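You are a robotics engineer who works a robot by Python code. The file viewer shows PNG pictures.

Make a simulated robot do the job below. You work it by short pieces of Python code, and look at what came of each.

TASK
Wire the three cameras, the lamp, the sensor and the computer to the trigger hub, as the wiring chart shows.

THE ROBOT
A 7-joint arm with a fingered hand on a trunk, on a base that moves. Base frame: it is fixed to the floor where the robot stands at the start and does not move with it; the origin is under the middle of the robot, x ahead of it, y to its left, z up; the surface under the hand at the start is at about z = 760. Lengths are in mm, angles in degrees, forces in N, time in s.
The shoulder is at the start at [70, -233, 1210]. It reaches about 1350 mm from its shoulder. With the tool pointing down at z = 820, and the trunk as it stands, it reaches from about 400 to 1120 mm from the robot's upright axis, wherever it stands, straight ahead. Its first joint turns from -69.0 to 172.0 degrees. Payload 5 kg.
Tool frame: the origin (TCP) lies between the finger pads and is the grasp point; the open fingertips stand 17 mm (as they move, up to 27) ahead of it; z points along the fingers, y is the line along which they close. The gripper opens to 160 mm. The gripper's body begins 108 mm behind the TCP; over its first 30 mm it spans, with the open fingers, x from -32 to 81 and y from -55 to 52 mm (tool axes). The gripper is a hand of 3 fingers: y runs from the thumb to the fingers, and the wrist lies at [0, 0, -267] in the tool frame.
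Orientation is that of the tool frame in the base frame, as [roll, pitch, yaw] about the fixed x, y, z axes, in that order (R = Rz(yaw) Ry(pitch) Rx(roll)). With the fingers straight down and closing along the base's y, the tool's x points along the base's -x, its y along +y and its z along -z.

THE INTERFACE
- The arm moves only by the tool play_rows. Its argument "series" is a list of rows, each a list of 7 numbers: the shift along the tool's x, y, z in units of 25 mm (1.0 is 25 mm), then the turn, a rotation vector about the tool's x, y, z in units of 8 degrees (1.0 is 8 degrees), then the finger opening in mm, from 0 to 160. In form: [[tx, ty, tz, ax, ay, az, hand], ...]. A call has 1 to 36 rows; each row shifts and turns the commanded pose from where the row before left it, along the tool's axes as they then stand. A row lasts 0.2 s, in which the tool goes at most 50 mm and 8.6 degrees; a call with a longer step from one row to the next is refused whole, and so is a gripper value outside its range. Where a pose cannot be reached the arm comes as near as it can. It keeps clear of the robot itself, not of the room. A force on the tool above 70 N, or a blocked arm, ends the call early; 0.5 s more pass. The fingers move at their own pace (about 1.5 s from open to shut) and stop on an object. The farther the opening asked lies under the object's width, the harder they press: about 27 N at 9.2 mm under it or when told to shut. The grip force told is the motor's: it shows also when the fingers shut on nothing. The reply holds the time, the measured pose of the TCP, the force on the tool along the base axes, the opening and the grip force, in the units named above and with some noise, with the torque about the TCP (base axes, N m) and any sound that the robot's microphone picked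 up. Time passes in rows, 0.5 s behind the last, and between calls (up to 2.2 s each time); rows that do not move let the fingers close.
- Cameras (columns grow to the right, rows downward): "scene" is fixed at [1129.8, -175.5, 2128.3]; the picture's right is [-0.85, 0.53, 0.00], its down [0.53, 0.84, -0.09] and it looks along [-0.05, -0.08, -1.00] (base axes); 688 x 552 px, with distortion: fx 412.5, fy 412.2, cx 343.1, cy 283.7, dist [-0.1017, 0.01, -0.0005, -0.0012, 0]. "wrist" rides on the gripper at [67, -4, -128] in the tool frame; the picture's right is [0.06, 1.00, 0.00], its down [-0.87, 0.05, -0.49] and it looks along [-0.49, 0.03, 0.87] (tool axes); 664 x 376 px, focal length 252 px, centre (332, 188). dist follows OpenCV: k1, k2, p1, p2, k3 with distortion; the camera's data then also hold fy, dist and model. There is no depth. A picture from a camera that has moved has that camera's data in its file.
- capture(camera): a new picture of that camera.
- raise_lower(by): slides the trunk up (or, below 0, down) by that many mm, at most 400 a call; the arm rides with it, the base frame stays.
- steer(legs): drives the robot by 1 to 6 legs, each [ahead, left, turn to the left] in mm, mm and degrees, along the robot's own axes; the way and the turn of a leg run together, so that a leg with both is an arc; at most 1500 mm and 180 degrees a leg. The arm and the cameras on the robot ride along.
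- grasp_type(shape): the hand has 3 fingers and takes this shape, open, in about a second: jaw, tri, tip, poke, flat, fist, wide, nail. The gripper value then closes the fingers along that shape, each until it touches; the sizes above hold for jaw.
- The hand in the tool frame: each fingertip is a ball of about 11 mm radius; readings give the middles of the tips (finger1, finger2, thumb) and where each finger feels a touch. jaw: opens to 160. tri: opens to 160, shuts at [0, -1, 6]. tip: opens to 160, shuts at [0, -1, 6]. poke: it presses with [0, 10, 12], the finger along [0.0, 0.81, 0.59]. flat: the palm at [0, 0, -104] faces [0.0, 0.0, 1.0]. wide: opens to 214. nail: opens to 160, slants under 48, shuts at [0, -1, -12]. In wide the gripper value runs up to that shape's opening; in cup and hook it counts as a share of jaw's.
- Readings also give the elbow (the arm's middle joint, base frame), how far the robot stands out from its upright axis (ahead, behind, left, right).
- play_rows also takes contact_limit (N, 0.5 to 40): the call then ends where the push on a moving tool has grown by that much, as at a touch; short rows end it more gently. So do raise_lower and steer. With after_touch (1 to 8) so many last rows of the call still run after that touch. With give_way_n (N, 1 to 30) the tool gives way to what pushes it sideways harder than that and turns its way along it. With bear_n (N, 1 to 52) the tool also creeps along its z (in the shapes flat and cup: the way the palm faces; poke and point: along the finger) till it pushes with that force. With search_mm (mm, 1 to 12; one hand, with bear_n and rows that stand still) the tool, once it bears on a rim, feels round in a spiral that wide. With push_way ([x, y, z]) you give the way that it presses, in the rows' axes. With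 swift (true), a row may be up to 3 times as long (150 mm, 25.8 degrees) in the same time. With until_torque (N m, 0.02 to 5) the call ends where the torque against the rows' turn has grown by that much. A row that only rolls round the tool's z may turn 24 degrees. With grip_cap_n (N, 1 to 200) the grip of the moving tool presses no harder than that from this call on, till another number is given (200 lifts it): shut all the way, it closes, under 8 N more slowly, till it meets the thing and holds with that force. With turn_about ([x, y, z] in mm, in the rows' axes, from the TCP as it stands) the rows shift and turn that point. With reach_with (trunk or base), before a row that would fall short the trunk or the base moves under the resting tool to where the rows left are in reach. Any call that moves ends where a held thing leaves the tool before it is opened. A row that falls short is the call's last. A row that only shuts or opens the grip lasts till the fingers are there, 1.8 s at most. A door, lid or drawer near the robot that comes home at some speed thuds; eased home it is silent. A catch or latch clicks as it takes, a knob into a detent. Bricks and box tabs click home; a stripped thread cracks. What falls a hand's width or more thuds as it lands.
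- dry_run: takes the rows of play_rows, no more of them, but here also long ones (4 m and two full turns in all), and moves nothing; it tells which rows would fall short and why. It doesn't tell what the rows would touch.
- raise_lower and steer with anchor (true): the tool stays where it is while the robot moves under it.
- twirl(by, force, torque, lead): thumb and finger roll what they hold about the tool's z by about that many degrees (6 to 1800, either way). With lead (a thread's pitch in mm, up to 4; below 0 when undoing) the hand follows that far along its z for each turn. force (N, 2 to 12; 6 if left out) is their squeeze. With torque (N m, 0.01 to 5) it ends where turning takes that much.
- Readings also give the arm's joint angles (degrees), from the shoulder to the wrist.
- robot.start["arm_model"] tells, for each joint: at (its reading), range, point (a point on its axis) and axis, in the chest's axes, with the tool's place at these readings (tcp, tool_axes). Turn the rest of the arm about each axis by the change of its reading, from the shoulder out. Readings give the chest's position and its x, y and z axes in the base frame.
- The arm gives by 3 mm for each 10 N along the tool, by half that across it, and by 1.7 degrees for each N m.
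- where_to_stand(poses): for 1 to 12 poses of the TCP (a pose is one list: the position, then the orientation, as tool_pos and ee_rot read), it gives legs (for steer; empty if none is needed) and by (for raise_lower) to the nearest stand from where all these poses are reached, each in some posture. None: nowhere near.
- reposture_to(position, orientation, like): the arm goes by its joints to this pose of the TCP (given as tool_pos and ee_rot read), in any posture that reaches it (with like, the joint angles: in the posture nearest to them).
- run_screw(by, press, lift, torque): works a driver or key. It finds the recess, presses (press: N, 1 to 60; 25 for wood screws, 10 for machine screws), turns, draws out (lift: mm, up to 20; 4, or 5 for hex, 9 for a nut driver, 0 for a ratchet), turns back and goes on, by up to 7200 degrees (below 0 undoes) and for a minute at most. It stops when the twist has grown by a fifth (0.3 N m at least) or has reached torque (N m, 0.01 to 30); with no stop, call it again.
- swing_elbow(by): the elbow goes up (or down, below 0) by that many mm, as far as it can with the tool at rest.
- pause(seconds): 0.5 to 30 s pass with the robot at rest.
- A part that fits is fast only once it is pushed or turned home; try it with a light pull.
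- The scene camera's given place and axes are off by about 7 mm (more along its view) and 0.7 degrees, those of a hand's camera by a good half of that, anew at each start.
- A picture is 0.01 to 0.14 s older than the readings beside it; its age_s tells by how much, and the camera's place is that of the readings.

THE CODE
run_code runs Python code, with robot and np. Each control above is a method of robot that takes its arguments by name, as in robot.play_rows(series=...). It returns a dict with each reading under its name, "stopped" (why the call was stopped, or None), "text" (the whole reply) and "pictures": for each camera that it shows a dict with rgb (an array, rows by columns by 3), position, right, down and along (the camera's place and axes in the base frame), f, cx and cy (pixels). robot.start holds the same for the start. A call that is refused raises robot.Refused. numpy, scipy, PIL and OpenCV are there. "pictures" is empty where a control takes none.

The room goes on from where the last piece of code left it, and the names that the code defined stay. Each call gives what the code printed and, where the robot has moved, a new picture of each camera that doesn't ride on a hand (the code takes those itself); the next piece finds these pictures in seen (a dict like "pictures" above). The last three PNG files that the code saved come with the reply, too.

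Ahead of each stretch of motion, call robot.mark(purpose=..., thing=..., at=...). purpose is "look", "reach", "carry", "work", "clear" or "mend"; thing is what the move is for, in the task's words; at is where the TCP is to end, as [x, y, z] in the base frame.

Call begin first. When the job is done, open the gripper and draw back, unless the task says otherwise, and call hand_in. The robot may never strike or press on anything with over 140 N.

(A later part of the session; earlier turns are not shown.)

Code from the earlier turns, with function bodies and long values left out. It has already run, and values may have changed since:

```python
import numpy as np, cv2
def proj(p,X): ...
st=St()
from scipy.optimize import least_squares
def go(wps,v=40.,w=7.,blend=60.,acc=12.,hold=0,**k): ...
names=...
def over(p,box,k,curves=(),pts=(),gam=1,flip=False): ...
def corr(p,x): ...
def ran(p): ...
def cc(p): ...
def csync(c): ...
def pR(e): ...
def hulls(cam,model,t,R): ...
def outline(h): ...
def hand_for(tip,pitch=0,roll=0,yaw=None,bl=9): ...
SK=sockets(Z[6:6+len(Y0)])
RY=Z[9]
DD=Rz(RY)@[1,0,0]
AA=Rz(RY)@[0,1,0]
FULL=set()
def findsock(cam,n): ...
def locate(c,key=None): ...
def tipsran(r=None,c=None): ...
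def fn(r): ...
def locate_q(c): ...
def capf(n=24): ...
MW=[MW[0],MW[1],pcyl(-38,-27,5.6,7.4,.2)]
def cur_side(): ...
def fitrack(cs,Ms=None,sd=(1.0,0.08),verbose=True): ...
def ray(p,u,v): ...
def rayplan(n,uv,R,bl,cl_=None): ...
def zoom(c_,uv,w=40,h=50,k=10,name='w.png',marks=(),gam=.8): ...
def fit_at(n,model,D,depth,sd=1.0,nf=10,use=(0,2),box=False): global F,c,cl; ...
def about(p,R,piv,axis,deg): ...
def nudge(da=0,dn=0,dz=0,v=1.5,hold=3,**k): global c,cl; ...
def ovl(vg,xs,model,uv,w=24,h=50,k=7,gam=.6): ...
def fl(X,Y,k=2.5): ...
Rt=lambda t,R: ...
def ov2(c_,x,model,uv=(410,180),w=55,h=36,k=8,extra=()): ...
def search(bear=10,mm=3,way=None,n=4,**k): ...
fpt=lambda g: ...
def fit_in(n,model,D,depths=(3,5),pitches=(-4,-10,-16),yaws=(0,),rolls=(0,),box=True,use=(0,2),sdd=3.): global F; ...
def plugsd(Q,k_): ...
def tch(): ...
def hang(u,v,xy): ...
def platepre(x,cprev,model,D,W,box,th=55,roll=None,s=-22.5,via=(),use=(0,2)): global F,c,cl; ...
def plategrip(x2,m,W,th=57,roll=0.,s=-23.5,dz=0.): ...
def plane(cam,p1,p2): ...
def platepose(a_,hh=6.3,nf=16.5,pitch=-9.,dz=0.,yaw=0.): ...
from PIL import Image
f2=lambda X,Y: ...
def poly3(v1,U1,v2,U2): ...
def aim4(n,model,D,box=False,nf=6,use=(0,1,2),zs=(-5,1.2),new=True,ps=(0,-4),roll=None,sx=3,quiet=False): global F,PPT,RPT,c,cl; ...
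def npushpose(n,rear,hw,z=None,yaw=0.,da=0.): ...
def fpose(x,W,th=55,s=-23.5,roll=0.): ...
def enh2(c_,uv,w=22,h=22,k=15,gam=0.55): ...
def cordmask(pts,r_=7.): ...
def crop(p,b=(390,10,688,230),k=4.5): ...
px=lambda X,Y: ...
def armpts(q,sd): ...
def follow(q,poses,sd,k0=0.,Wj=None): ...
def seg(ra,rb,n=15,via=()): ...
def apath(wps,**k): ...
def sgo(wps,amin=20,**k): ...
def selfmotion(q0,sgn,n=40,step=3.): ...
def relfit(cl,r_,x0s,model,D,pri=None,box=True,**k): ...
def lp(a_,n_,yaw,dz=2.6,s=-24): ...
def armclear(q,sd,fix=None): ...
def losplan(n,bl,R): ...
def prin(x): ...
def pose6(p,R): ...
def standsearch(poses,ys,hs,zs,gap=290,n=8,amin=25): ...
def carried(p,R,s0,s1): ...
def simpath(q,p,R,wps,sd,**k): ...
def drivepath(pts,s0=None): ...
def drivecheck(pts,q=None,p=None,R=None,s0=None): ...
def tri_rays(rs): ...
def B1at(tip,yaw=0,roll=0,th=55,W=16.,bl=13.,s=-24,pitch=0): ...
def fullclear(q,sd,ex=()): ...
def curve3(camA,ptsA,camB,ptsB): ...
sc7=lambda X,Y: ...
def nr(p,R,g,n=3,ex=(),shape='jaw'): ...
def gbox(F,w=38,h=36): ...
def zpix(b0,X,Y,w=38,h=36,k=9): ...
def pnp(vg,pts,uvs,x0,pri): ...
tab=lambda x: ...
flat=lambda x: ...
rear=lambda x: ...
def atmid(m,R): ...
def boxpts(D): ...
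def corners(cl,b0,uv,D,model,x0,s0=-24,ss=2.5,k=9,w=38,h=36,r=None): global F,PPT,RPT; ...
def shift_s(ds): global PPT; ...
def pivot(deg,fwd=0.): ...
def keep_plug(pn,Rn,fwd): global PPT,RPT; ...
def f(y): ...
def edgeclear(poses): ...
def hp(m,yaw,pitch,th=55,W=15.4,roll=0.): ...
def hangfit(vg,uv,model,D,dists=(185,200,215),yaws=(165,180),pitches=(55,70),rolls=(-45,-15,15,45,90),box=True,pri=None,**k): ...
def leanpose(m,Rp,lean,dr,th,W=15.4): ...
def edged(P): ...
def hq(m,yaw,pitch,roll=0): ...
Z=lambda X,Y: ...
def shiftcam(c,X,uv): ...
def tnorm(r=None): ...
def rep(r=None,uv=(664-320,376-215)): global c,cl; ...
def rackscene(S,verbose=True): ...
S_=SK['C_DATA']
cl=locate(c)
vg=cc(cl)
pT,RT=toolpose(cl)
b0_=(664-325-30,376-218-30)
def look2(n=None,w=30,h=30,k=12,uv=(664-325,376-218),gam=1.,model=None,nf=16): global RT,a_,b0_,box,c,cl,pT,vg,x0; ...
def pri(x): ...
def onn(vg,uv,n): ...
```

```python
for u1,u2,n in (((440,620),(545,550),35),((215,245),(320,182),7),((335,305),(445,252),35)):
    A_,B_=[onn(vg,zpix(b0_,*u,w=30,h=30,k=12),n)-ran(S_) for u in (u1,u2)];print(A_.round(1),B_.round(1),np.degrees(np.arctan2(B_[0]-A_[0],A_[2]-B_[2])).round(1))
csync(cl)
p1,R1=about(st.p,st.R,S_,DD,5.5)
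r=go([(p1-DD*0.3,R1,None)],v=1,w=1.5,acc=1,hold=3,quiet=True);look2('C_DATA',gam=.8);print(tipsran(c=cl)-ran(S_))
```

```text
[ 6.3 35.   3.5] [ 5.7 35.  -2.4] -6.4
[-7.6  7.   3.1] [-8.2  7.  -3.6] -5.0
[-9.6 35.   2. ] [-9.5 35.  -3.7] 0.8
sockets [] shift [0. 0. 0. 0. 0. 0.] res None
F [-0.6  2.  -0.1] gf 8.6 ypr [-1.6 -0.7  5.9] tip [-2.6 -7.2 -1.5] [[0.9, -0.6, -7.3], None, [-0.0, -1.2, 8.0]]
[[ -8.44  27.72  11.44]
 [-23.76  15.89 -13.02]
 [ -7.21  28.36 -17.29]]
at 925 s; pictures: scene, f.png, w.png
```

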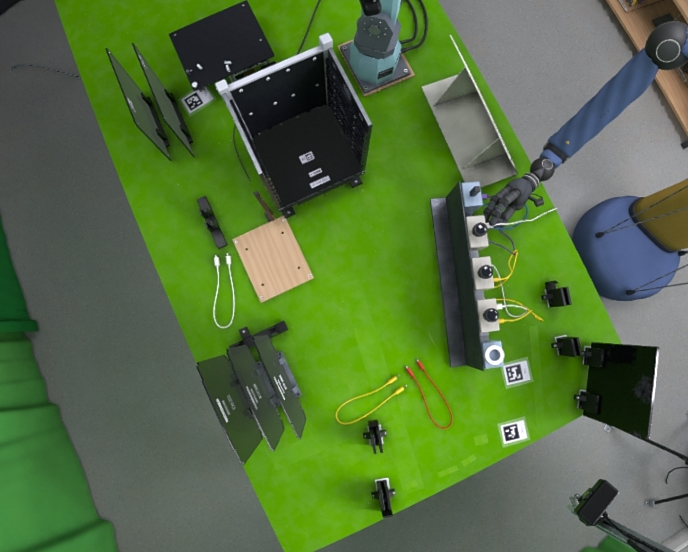

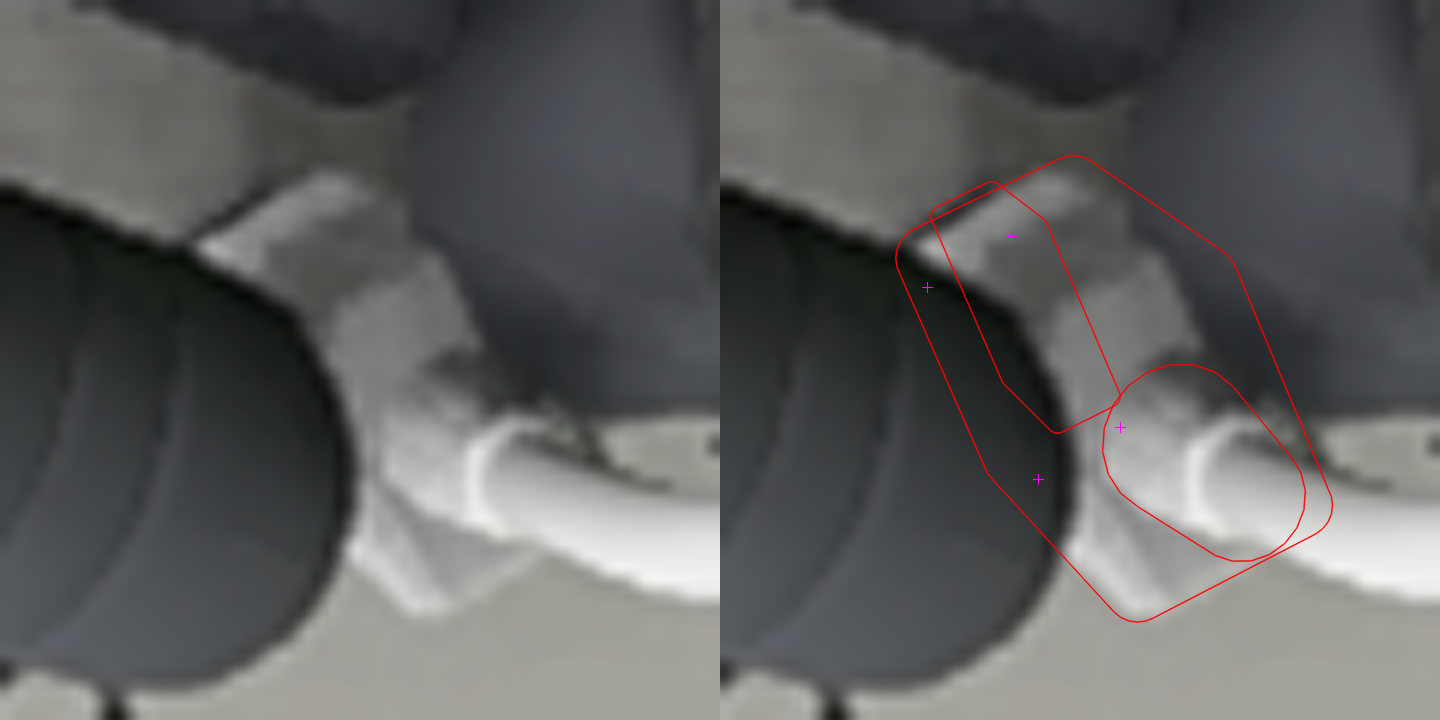

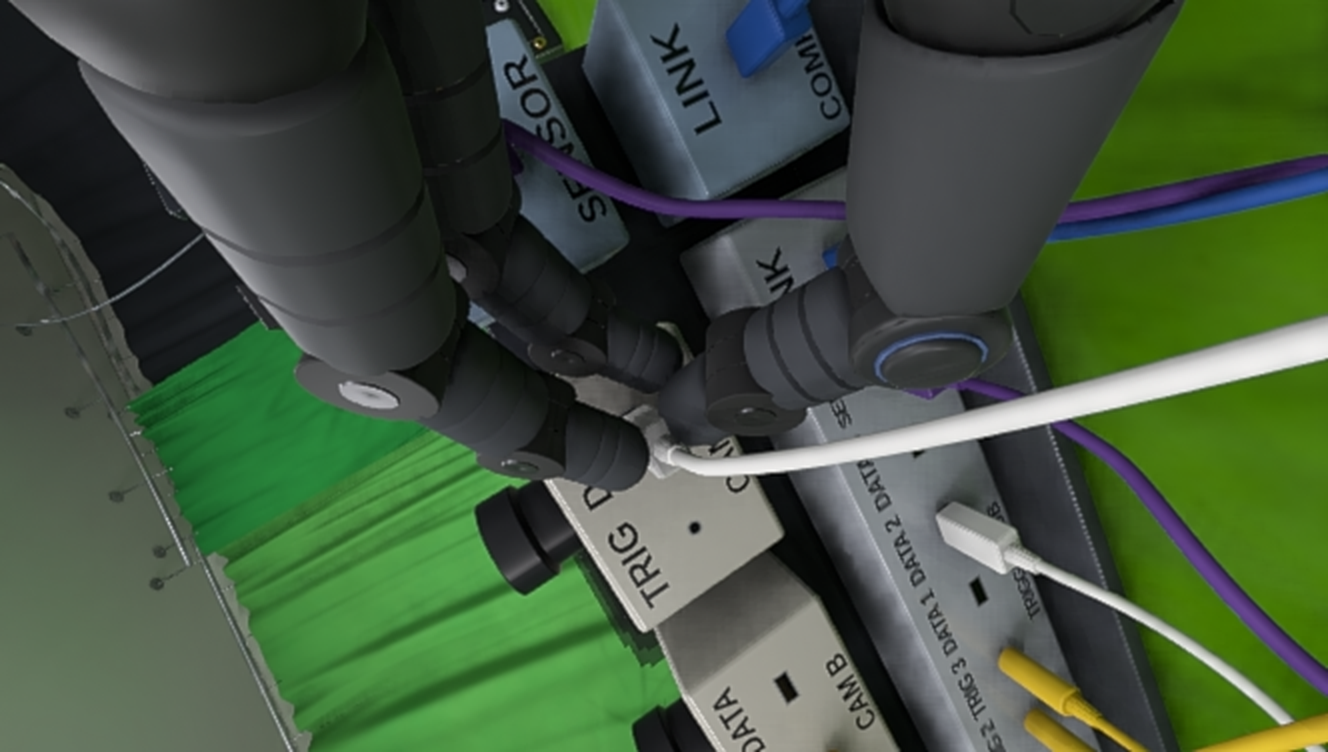

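```python
_locate0=locate
def locate(c,key=None):
    best_=None
    for sh in ([0,0,0],AA*3,-AA*3,[0,0,3],[0,0,-3],AA*3+[0,0,2],AA*3-[0,0,2],-AA*3+[0,0,2],-AA*3-[0,0,2]):
        q=dict(c);q['position']=np.array(c['position'])+sh;vq=cc(q)
        M={n:findsock(vq,n) for n in names if n not in FULL};M={n:u for n,u in M.items() if u is not None}
        if best_ is None or len(M)>len(best_):best_=M
    M=best_;vg=cc(c)
    def f(x):
        cm=corr(vg,x);return np.r_[x[:3]/1.0,x[3:]/0.08,((proj(cm,[SK[n] for n in M])-np.array(list(M.values())))/0.15).ravel() if M else []]
    so=least_squares(f,np.zeros(6));x=so.x
    print('sockets',list(M),'shift',x.round(2),'res',np.abs(so.fun[6:]).max().round(2)*.15 if M else None)
    q=dict(c);d=corr(c,x)
    for k in('position','right','down','along'):q[k]=d[k]
    return q
look2('C_DATA',gam=.8);print(tipsran(c=cl)-ran(S_))
for nm,u,dn in (('front-bottom-right',(325,173),0),('edge pt',(205,243),0),('rear-top-left',(425,615),28),('rear-left',(530,555),28),('relief',(520,480),38)):
    print(nm,[(onn(vg,zpix(b0_,*u,w=30,h=30,k=12),n+dn)-ran(S_)).round(1).tolist() for n in (4,6.5,9)])
```

```text
sockets ['B_DATA', 'C_TRIG', 'H_D1'] shift [-1.27 -2.6  -1.58  0.08 -0.03  0.01] res 0.0495
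F [-0.6  2.  -0.1] gf 8.6 ypr [-1.5 -0.7  5.9] tip [ 0.2 -5.  -0.9] [[0.9, -0.6, -7.3], None, [-0.0, -1.2, 8.0]]
[[ -5.74  29.88  12.  ]
 [-21.04  18.02 -12.46]
 [ -4.5   30.52 -16.73]]
front-bottom-right [[-6.5, 4.0, -5.4], [-7.2, 6.5, -5.1], [-7.8, 9.0, -4.8]]
edge pt [[-6.6, 4.0, 2.4], [-7.3, 6.5, 2.6], [-7.9, 9.0, 2.7]]
rear-top-left [[7.4, 32.0, 4.2], [6.4, 34.5, 4.4], [5.3, 37.0, 4.6]]
rear-left [[7.8, 32.0, -1.6], [6.7, 34.5, -1.3], [5.7, 37.0, -1.0]]
relief [[0.3, 42.0, -1.7], [-0.7, 44.5, -1.4], [-1.7, 47.0, -1.0]]
at 925 s; pictures: f.png, w.png
```

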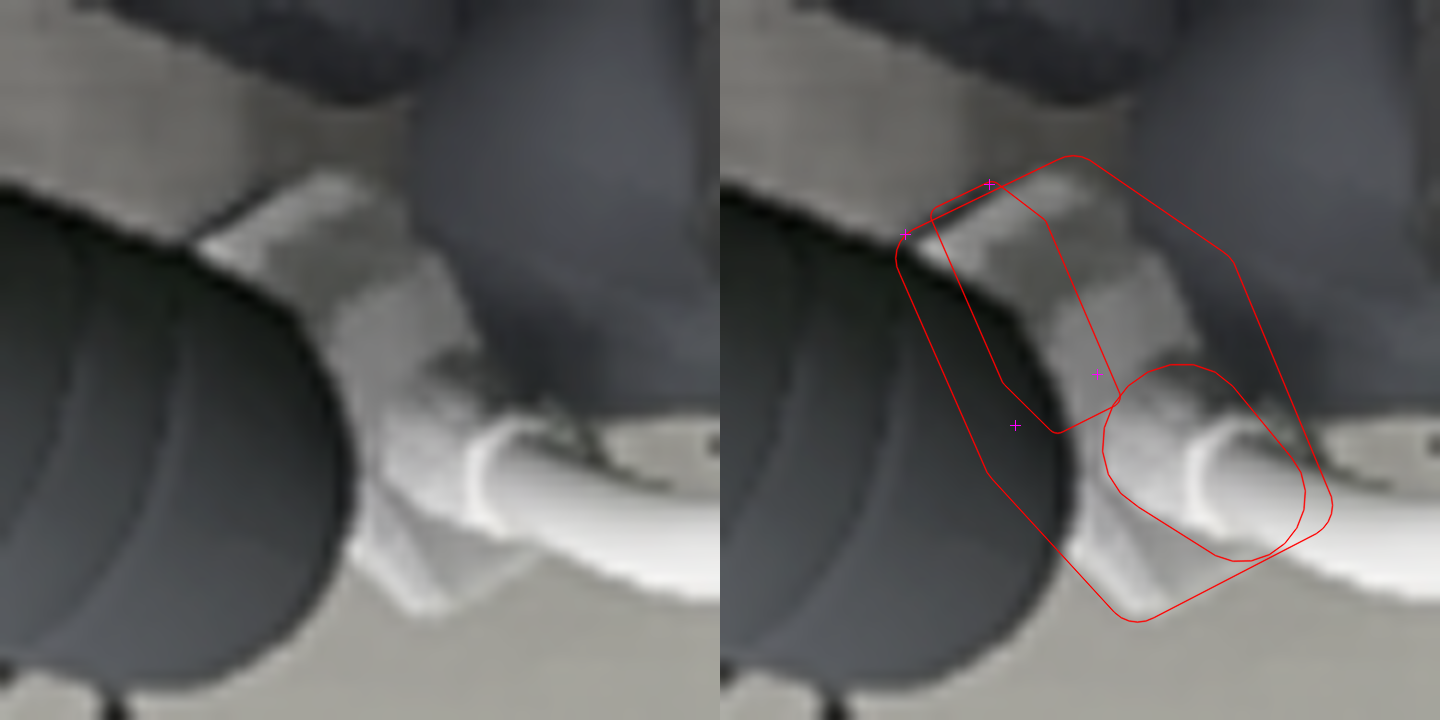

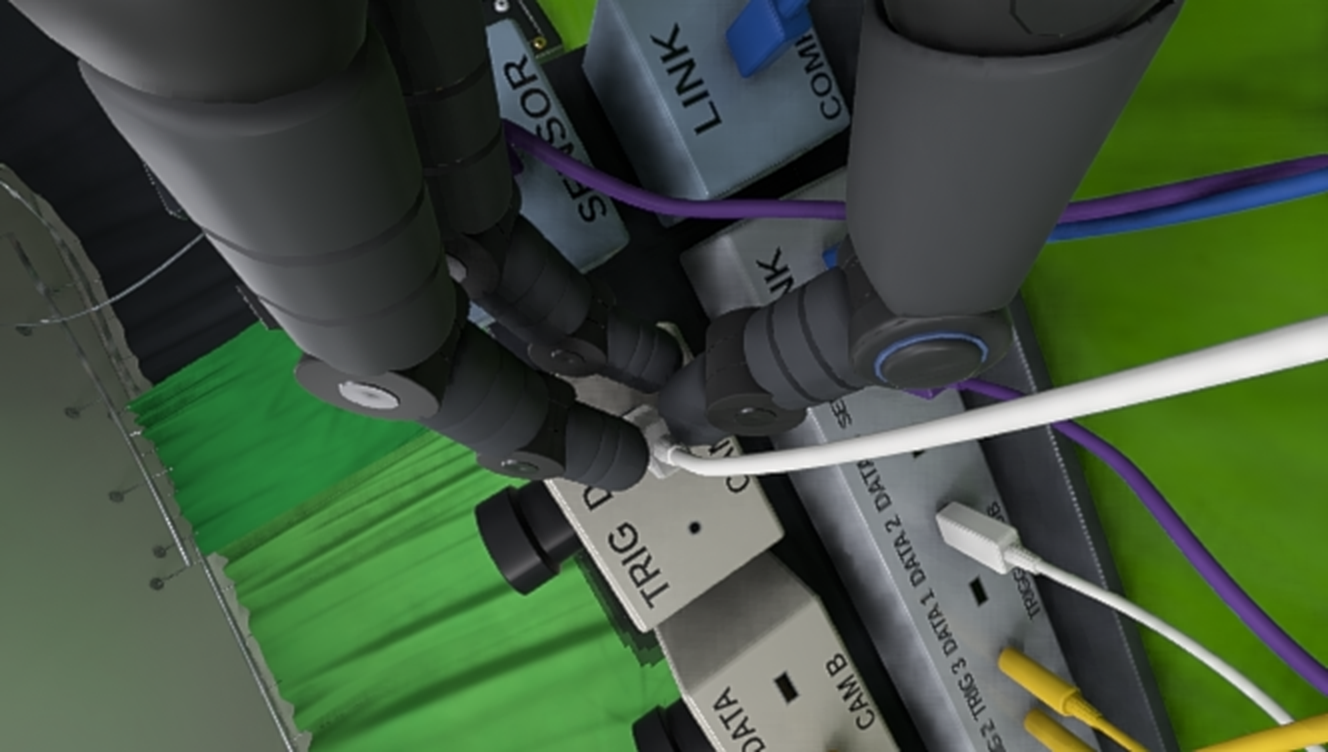

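```python
xa=np.r_[S_+AA*-0.05-DD*8.7+[0,0,0.25],RY+4.2,-2.3,1.]
RPT,PPT=RT.T@pR(xa[3:]),RT.T@(xa[:3]-pT);csync(cl)
pe,Re=hand_for(S_-DD*1.5,yaw=RY-0.5,pitch=-0.5,roll=0.5)
r=go([(st.p-DD*2.5,None,None),(pe-DD*1,Re,None)],v=1.5,w=1.5,acc=1,blend=.5,hold=2,quiet=True);look2('C_DATA',gam=.8)
def meas(L,ns=(4,6.5,9,11)):
    for nm,u,dn in L: print(nm,[(onn(vg,zpix(b0_,*u,w=30,h=30,k=12),n+dn)-ran(S_)).round(1).tolist() for n in ns])
print(tipsran(c=cl)-ran(S_))
```

```text
sockets ['B_DATA', 'C_TRIG', 'H_D1'] shift [-0.37 -1.82 -0.92  0.04  0.   -0.01] res 0.045
F [-0.2 -0.  -0.2] gf 3.9 ypr [-0.2 -0.5  0.6] tip [0.5 2.1 0. ] [[0.1, 1.1, -6.8], None, [1.8, -0.4, 9.1]]
[[ -2.86  31.46  11.33]
 [-19.14  20.69 -11.65]
 [ -1.73  32.76 -16.78]]
at 927 s; pictures: scene, f.png, w.png
```

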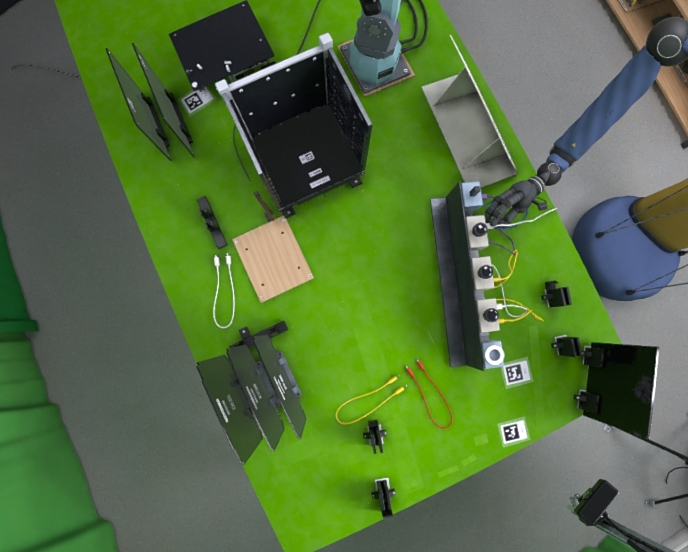

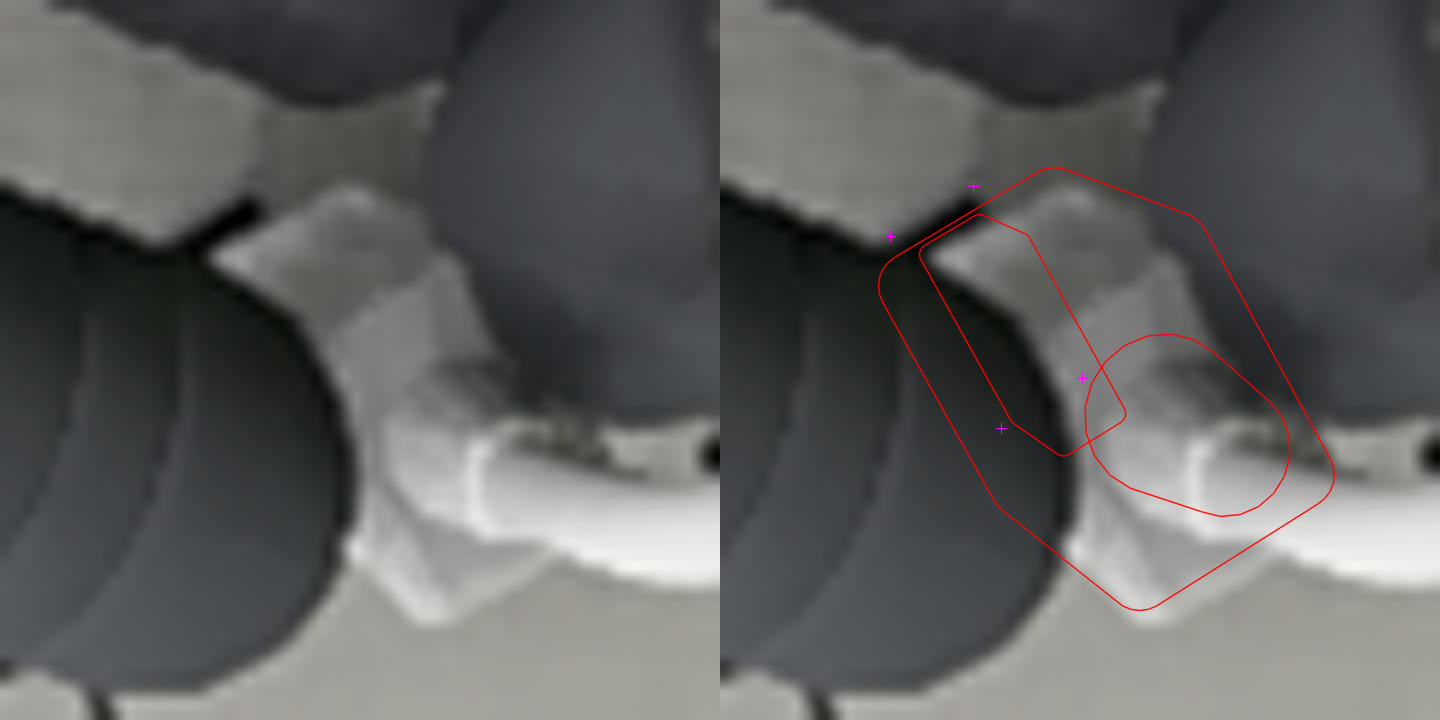

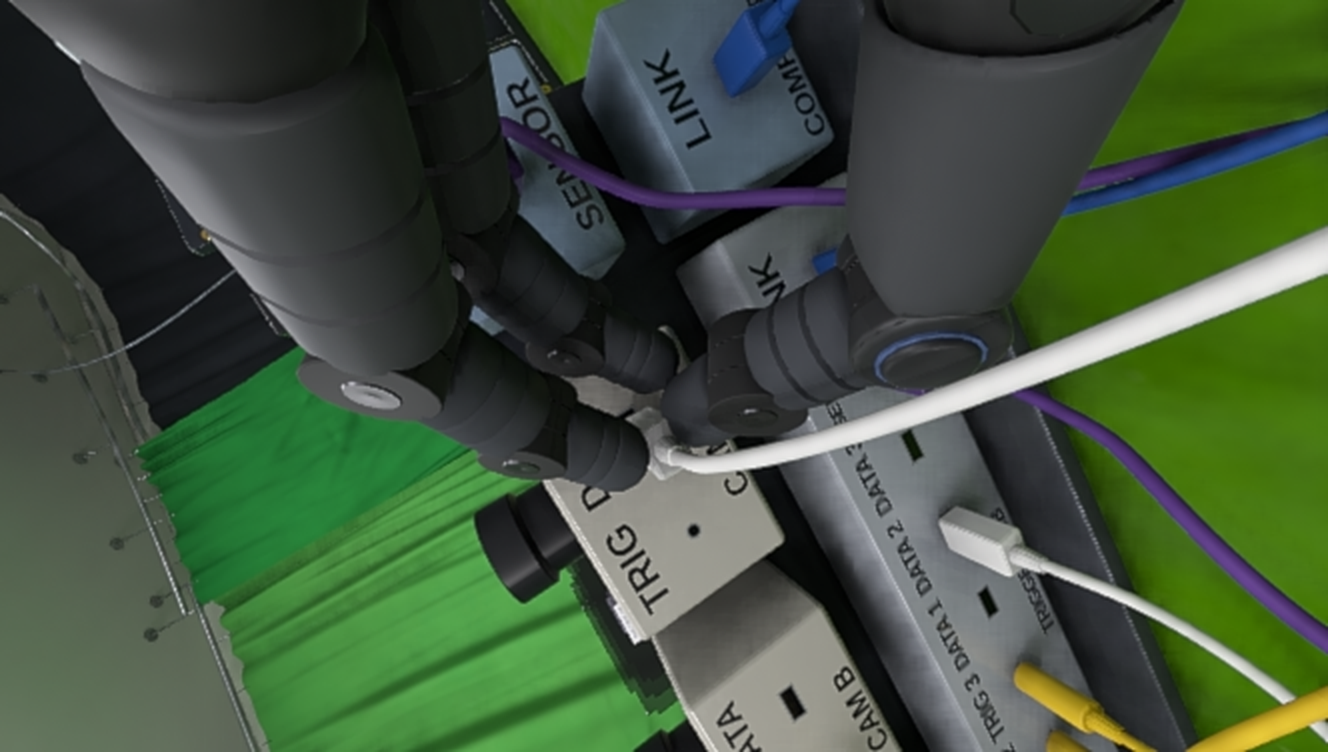

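```python
meas((('front-bottom-right',(350,188),0),('edge pt',(212,257),0),('rear-top-left',(430,625),28),('rear-left',(550,552),28),('rear-right',(450,258),28),('rear-right2',(335,330),28),('relief',(520,478),38)))
meas((('sock',(255,198),0),('sock',(175,243),0)),ns=(0,));print(ran(vg['position'])-ran(S_))
# same picks on the snapped white plug at HUB DATA 2, for scale
uvD=proj(vg,SK['H_D2']-DD*14)[0].round().astype(int);bx=(uvD[0]-30,uvD[1]-30,uvD[0]+30,uvD[1]+30)
xd=np.r_[SK['H_D2'],RY,0,0]
Image.fromarray(np.hstack([over(vg,bx,12,gam=.8)[::-1,::-1],over(vg,bx,12,[outline(q) for q in hulls(vg,MW,xd[:3],pR(xd[3:]))],gam=.8)[::-1,::-1]])).save('o.png')
```

```text
front-bottom-right [[-4.3, 4.0, -7.1], [-4.8, 6.5, -6.7], [-5.2, 9.0, -6.3], [-5.6, 11.0, -6.0]]
edge pt [[-5.0, 4.0, 1.8], [-5.5, 6.5, 2.0], [-5.9, 9.0, 2.3], [-6.3, 11.0, 2.5]]
rear-top-left [[10.8, 32.0, 4.4], [10.0, 34.5, 4.7], [9.2, 37.0, 5.0], [8.5, 39.0, 5.2]]
rear-left [[11.0, 32.0, -2.4], [10.2, 34.5, -2.0], [9.4, 37.0, -1.6], [8.7, 39.0, -1.3]]
rear-right [[-4.1, 32.0, -5.2], [-4.7, 34.5, -4.8], [-5.2, 37.0, -4.4], [-5.7, 39.0, -4.0]]
rear-right2 [[-4.1, 32.0, 1.3], [-4.6, 34.5, 1.7], [-5.2, 37.0, 2.0], [-5.7, 39.0, 2.3]]
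relief [[4.0, 42.0, -1.3], [3.2, 44.5, -0.9], [2.5, 47.0, -0.5], [1.8, 49.0, -0.2]]
sock [[-6.0, -0.0, -2.6]]
sock [[-6.1, -0.0, 2.8]]
[-36.24 172.83  19.63]
at 927 s; pictures: o.png
```

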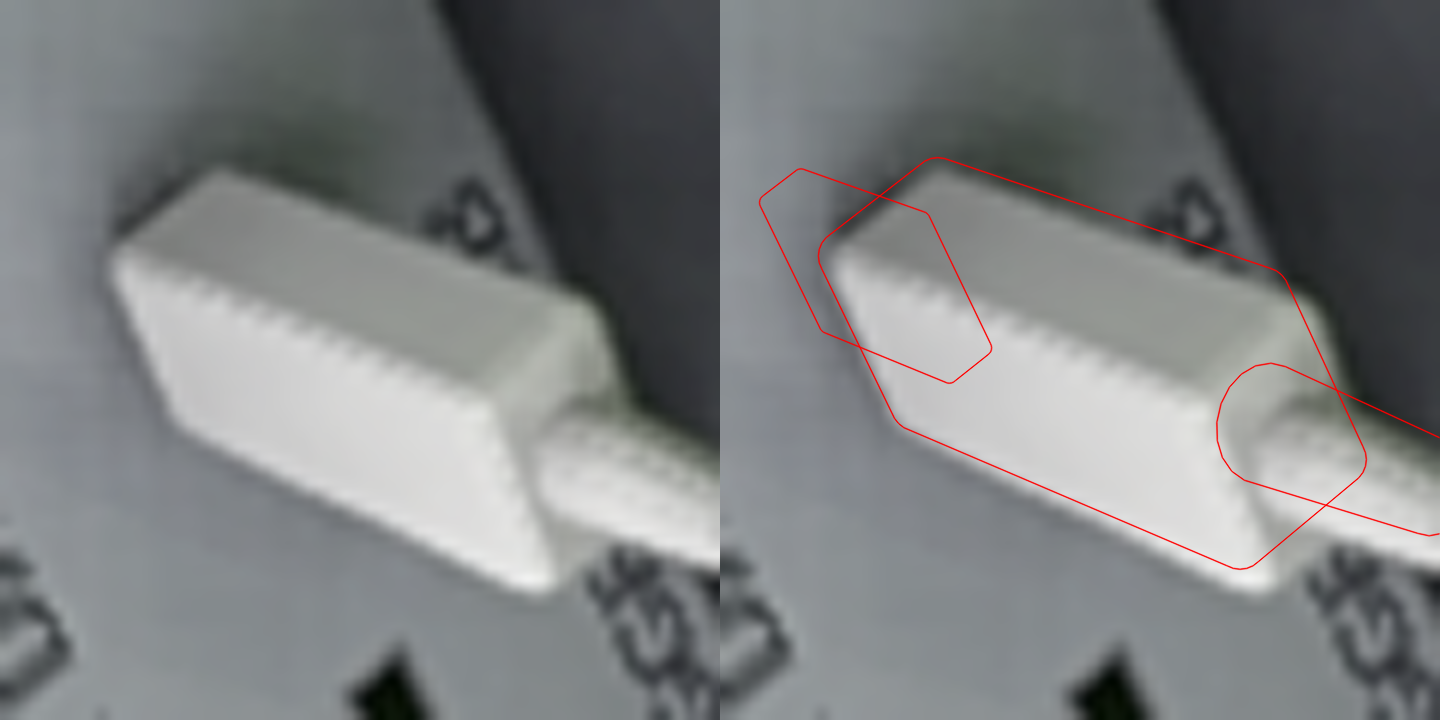

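```python
p1=st.p-AA*1.3+[0,0,1.1]
r=go([(p1,None,None),(p1+DD*3.5,None,None)],v=1.2,acc=1.2,blend=.1,hold=2,quiet=True);look2('C_DATA',gam=.8);print(tipsran(c=cl)-ran(S_))
```

```text
sockets ['B_DATA', 'C_TRIG', 'H_D1', 'H_D3'] shift [-1.2  -1.57 -0.17  0.02 -0.05  0.09] res 0.072
F [-0.7  3.7 -0.3] gf 8.9 ypr [-0.1 -0.5  0.6] tip [-1.4  0.5  1.4] [[0.1, 0.8, -7.0], None, [-0.3, -0.1, 6.4]]
[[ -4.78  29.88  12.72]
 [-21.73  20.1  -11.19]
 [ -3.31  30.69 -13.71]]
at 929 s; pictures: scene, f.png, w.png
```

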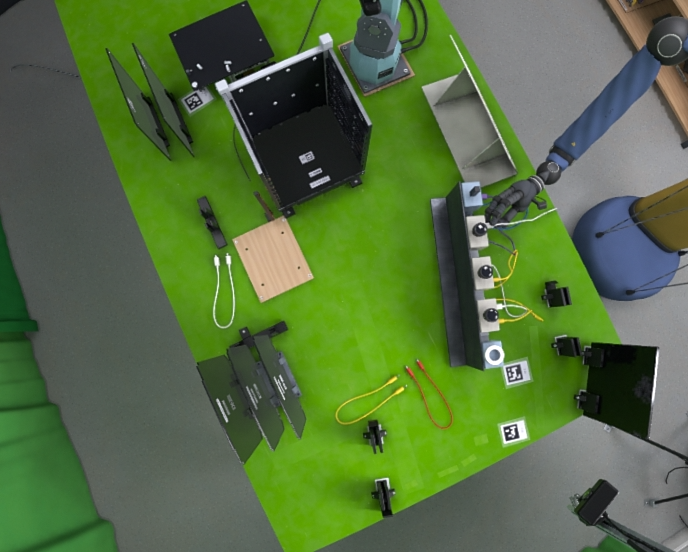

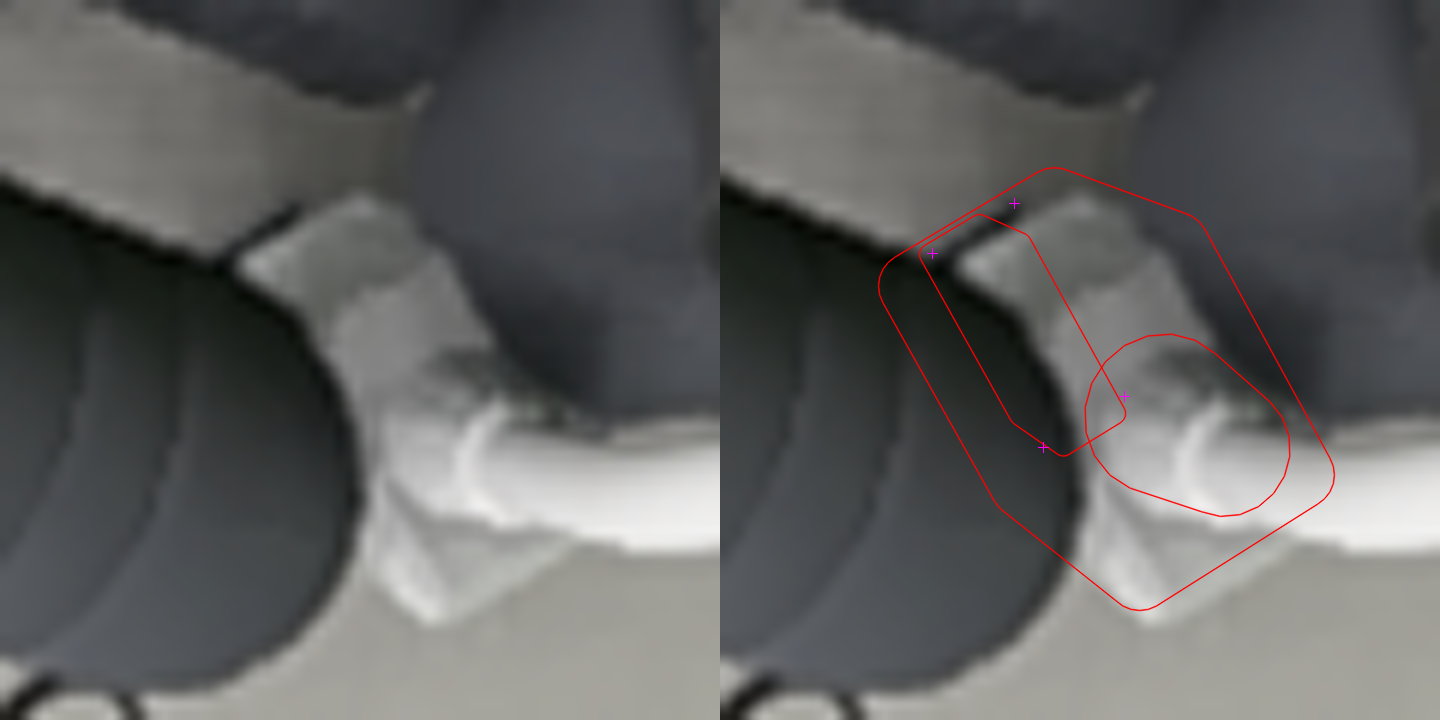

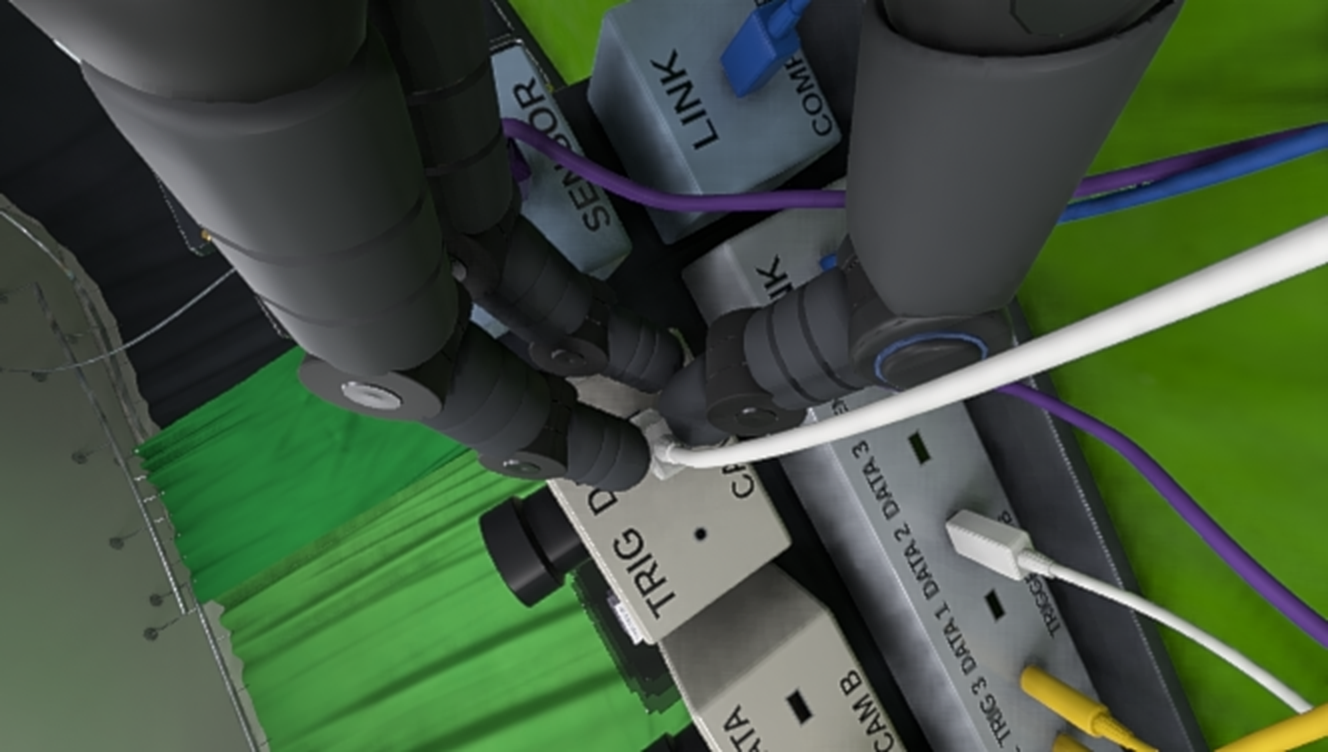

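```python
meas((('front-bottom-right',(363,195),0),('edge pt',(238,263),0),('rear-top-left',(432,625),28),('rear-left',(560,552),28),('rear-right',(440,255),28),('relief',(512,468),38)),ns=(7.5,9.5))
r=go([(st.p+DD*2.5+AA*0.8+[0,0,-1.0],None,None)],v=1.0,acc=1.0,hold=4,quiet=True,grip_cap_n=15);look2('C_DATA',gam=.8);print(tipsran(c=cl)-ran(S_),r['fingertips'],r.get('heard'))
```

```text
front-bottom-right [[-6.4, 7.5, -5.3], [-6.8, 9.5, -5.0]]
edge pt [[-6.8, 7.5, 2.6], [-7.2, 9.5, 2.8]]
rear-top-left [[7.3, 35.5, 6.3], [6.6, 37.5, 6.5]]
rear-left [[7.7, 35.5, -0.7], [7.0, 37.5, -0.4]]
rear-right [[-7.6, 35.5, -2.6], [-8.0, 37.5, -2.3]]
relief [[-0.1, 45.5, 0.9], [-0.7, 47.5, 1.3]]
sockets ['B_DATA', 'C_TRIG', 'H_D1', 'H_D3'] shift [ 0.07 -2.49 -0.8   0.05 -0.    0.06] res 0.056999999999999995
F [-1.4  6.1  0.4] gf 14.5 ypr [-0.4 -0.5  0.6] tip [-1.2 -2.   0. ] [[1.5, 0.5, -7.9], None, [-1.8, -0.5, 6.5]]
[[ -5.31  27.95  12.19]
 [-21.57  18.94 -13.77]
 [ -3.67  28.91 -15.21]] [[14.9, 11.7, 5.9], [-15.3, 1.8, 2.9], [0.3, -11.5, 4.2]] None
at 930 s; pictures: scene, f.png, w.png
```

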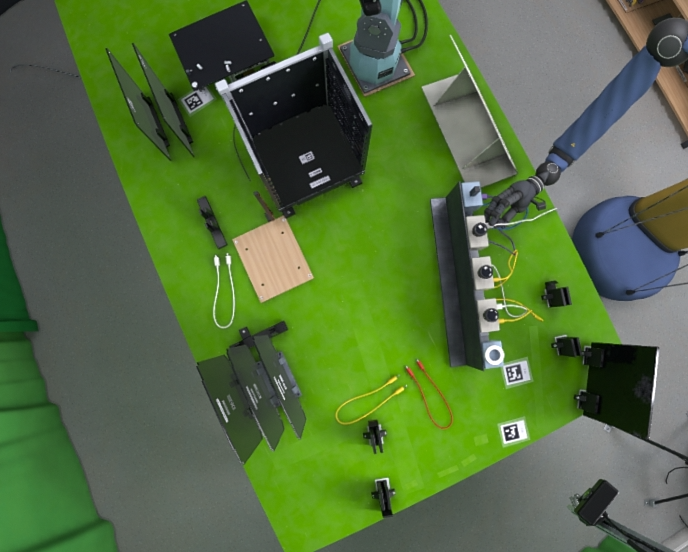

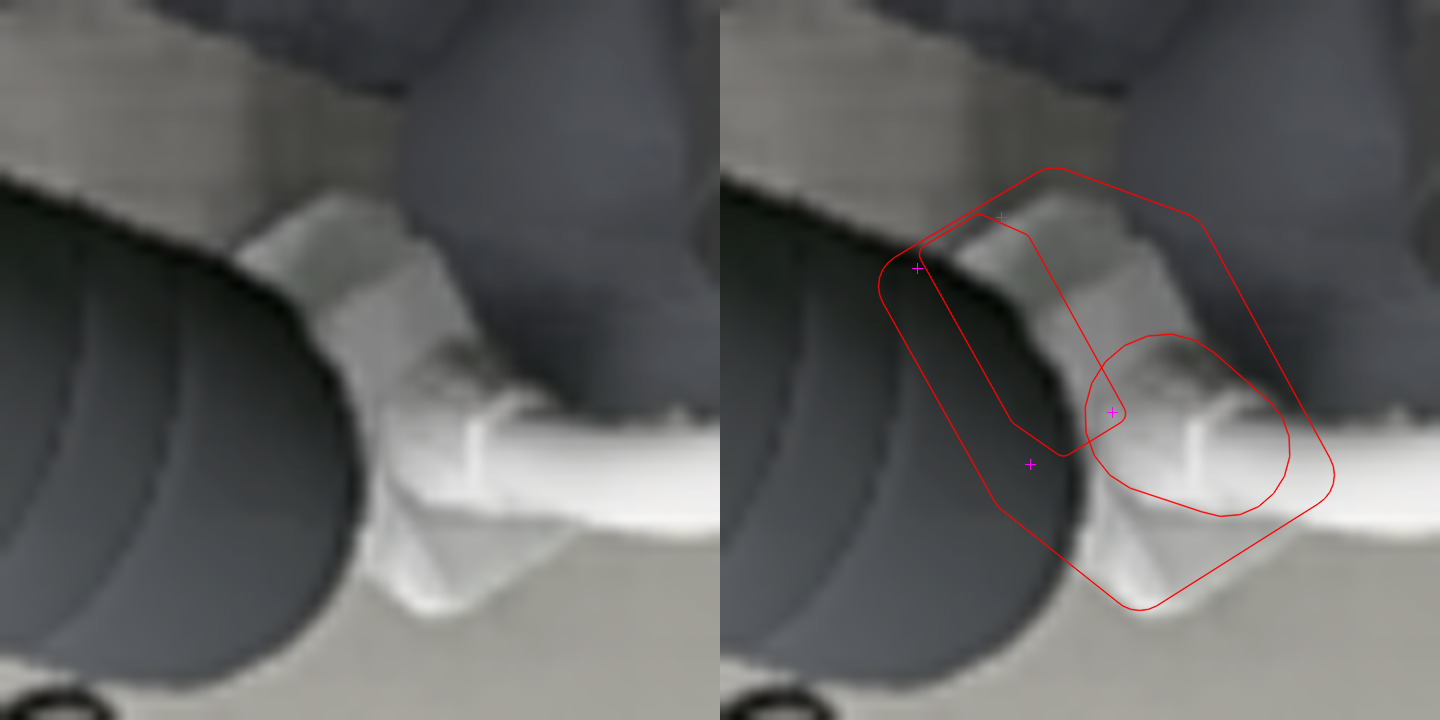

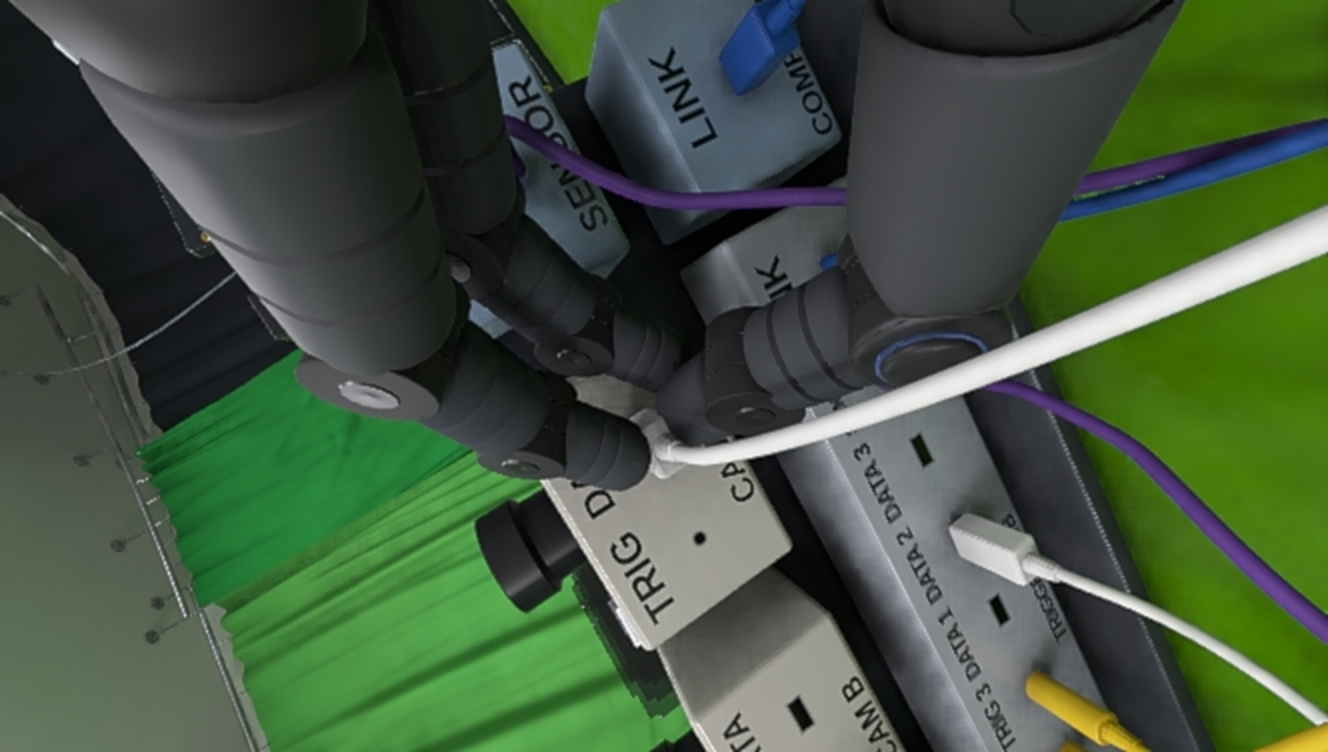

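```python
def pushhome(first=4,step=2,fmax=15.5,n=5,side=(0,0,0),**k):
    for i in range(n):
        r=go([(st.p+DD*(first if i==0 else step)+(np.array(side) if i==0 else 0),None,None)],v=2,acc=2,hold=2,quiet=True,**k)
        c=capf(3);cl=locate_q(c);T=tipsran(c=cl)-ran(S_)
        print('t',r['time_s'],'F',fn(r).round(1),'gf',r['finger_force'],'mid',((T[0]+T[2])/2).round(1),'f2',T[1].round(1),tnorm(r),r.get('heard'),r['stopped'])
        if r.get('heard') or r['stopped'] or fn(r)[1]>fmax: break
    return r
r=pushhome(4,2,14.5,4,grip_cap_n=17);look2('C_DATA',gam=.8,nf=4)
```

```text
t 931.1 F [-1.7  9.6  0.1] gf 16.8 mid [-4.8 26.4 -1.2] f2 [-21.9  16.9 -13.5] [[1.5, -0.1, -8.0], None, [-1.9, 0.2, 7.1]] None None
t 931.8 F [-2.7 12.5 -0.2] gf 17.0 mid [-4.7 25.2 -1.2] f2 [-21.7  15.7 -13.5] [[-0.3, 1.4, -9.1], None, [-1.3, -0.3, 6.3]] None None
t 932.5 F [-1.5  9.7 -0. ] gf 16.9 mid [-4.4 21.9 -1. ] f2 [-21.5  12.4 -13.3] [[0.6, 0.7, -7.5], None, [-2.2, -0.4, 6.6]] snap None
sockets ['C_TRIG', 'H_D1', 'H_D3'] shift [-0.72 -1.83  1.25  0.03  0.02  0.08] res 0.0945
F [-1.5  9.7 -0. ] gf 16.9 ypr [-0.3 -0.5  0.5] tip [-1.1 -8.6  0.5] [[0.6, 0.7, -7.5], None, [-2.2, -0.4, 6.6]]
at 933 s; pictures: scene, f.png, w.png
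```

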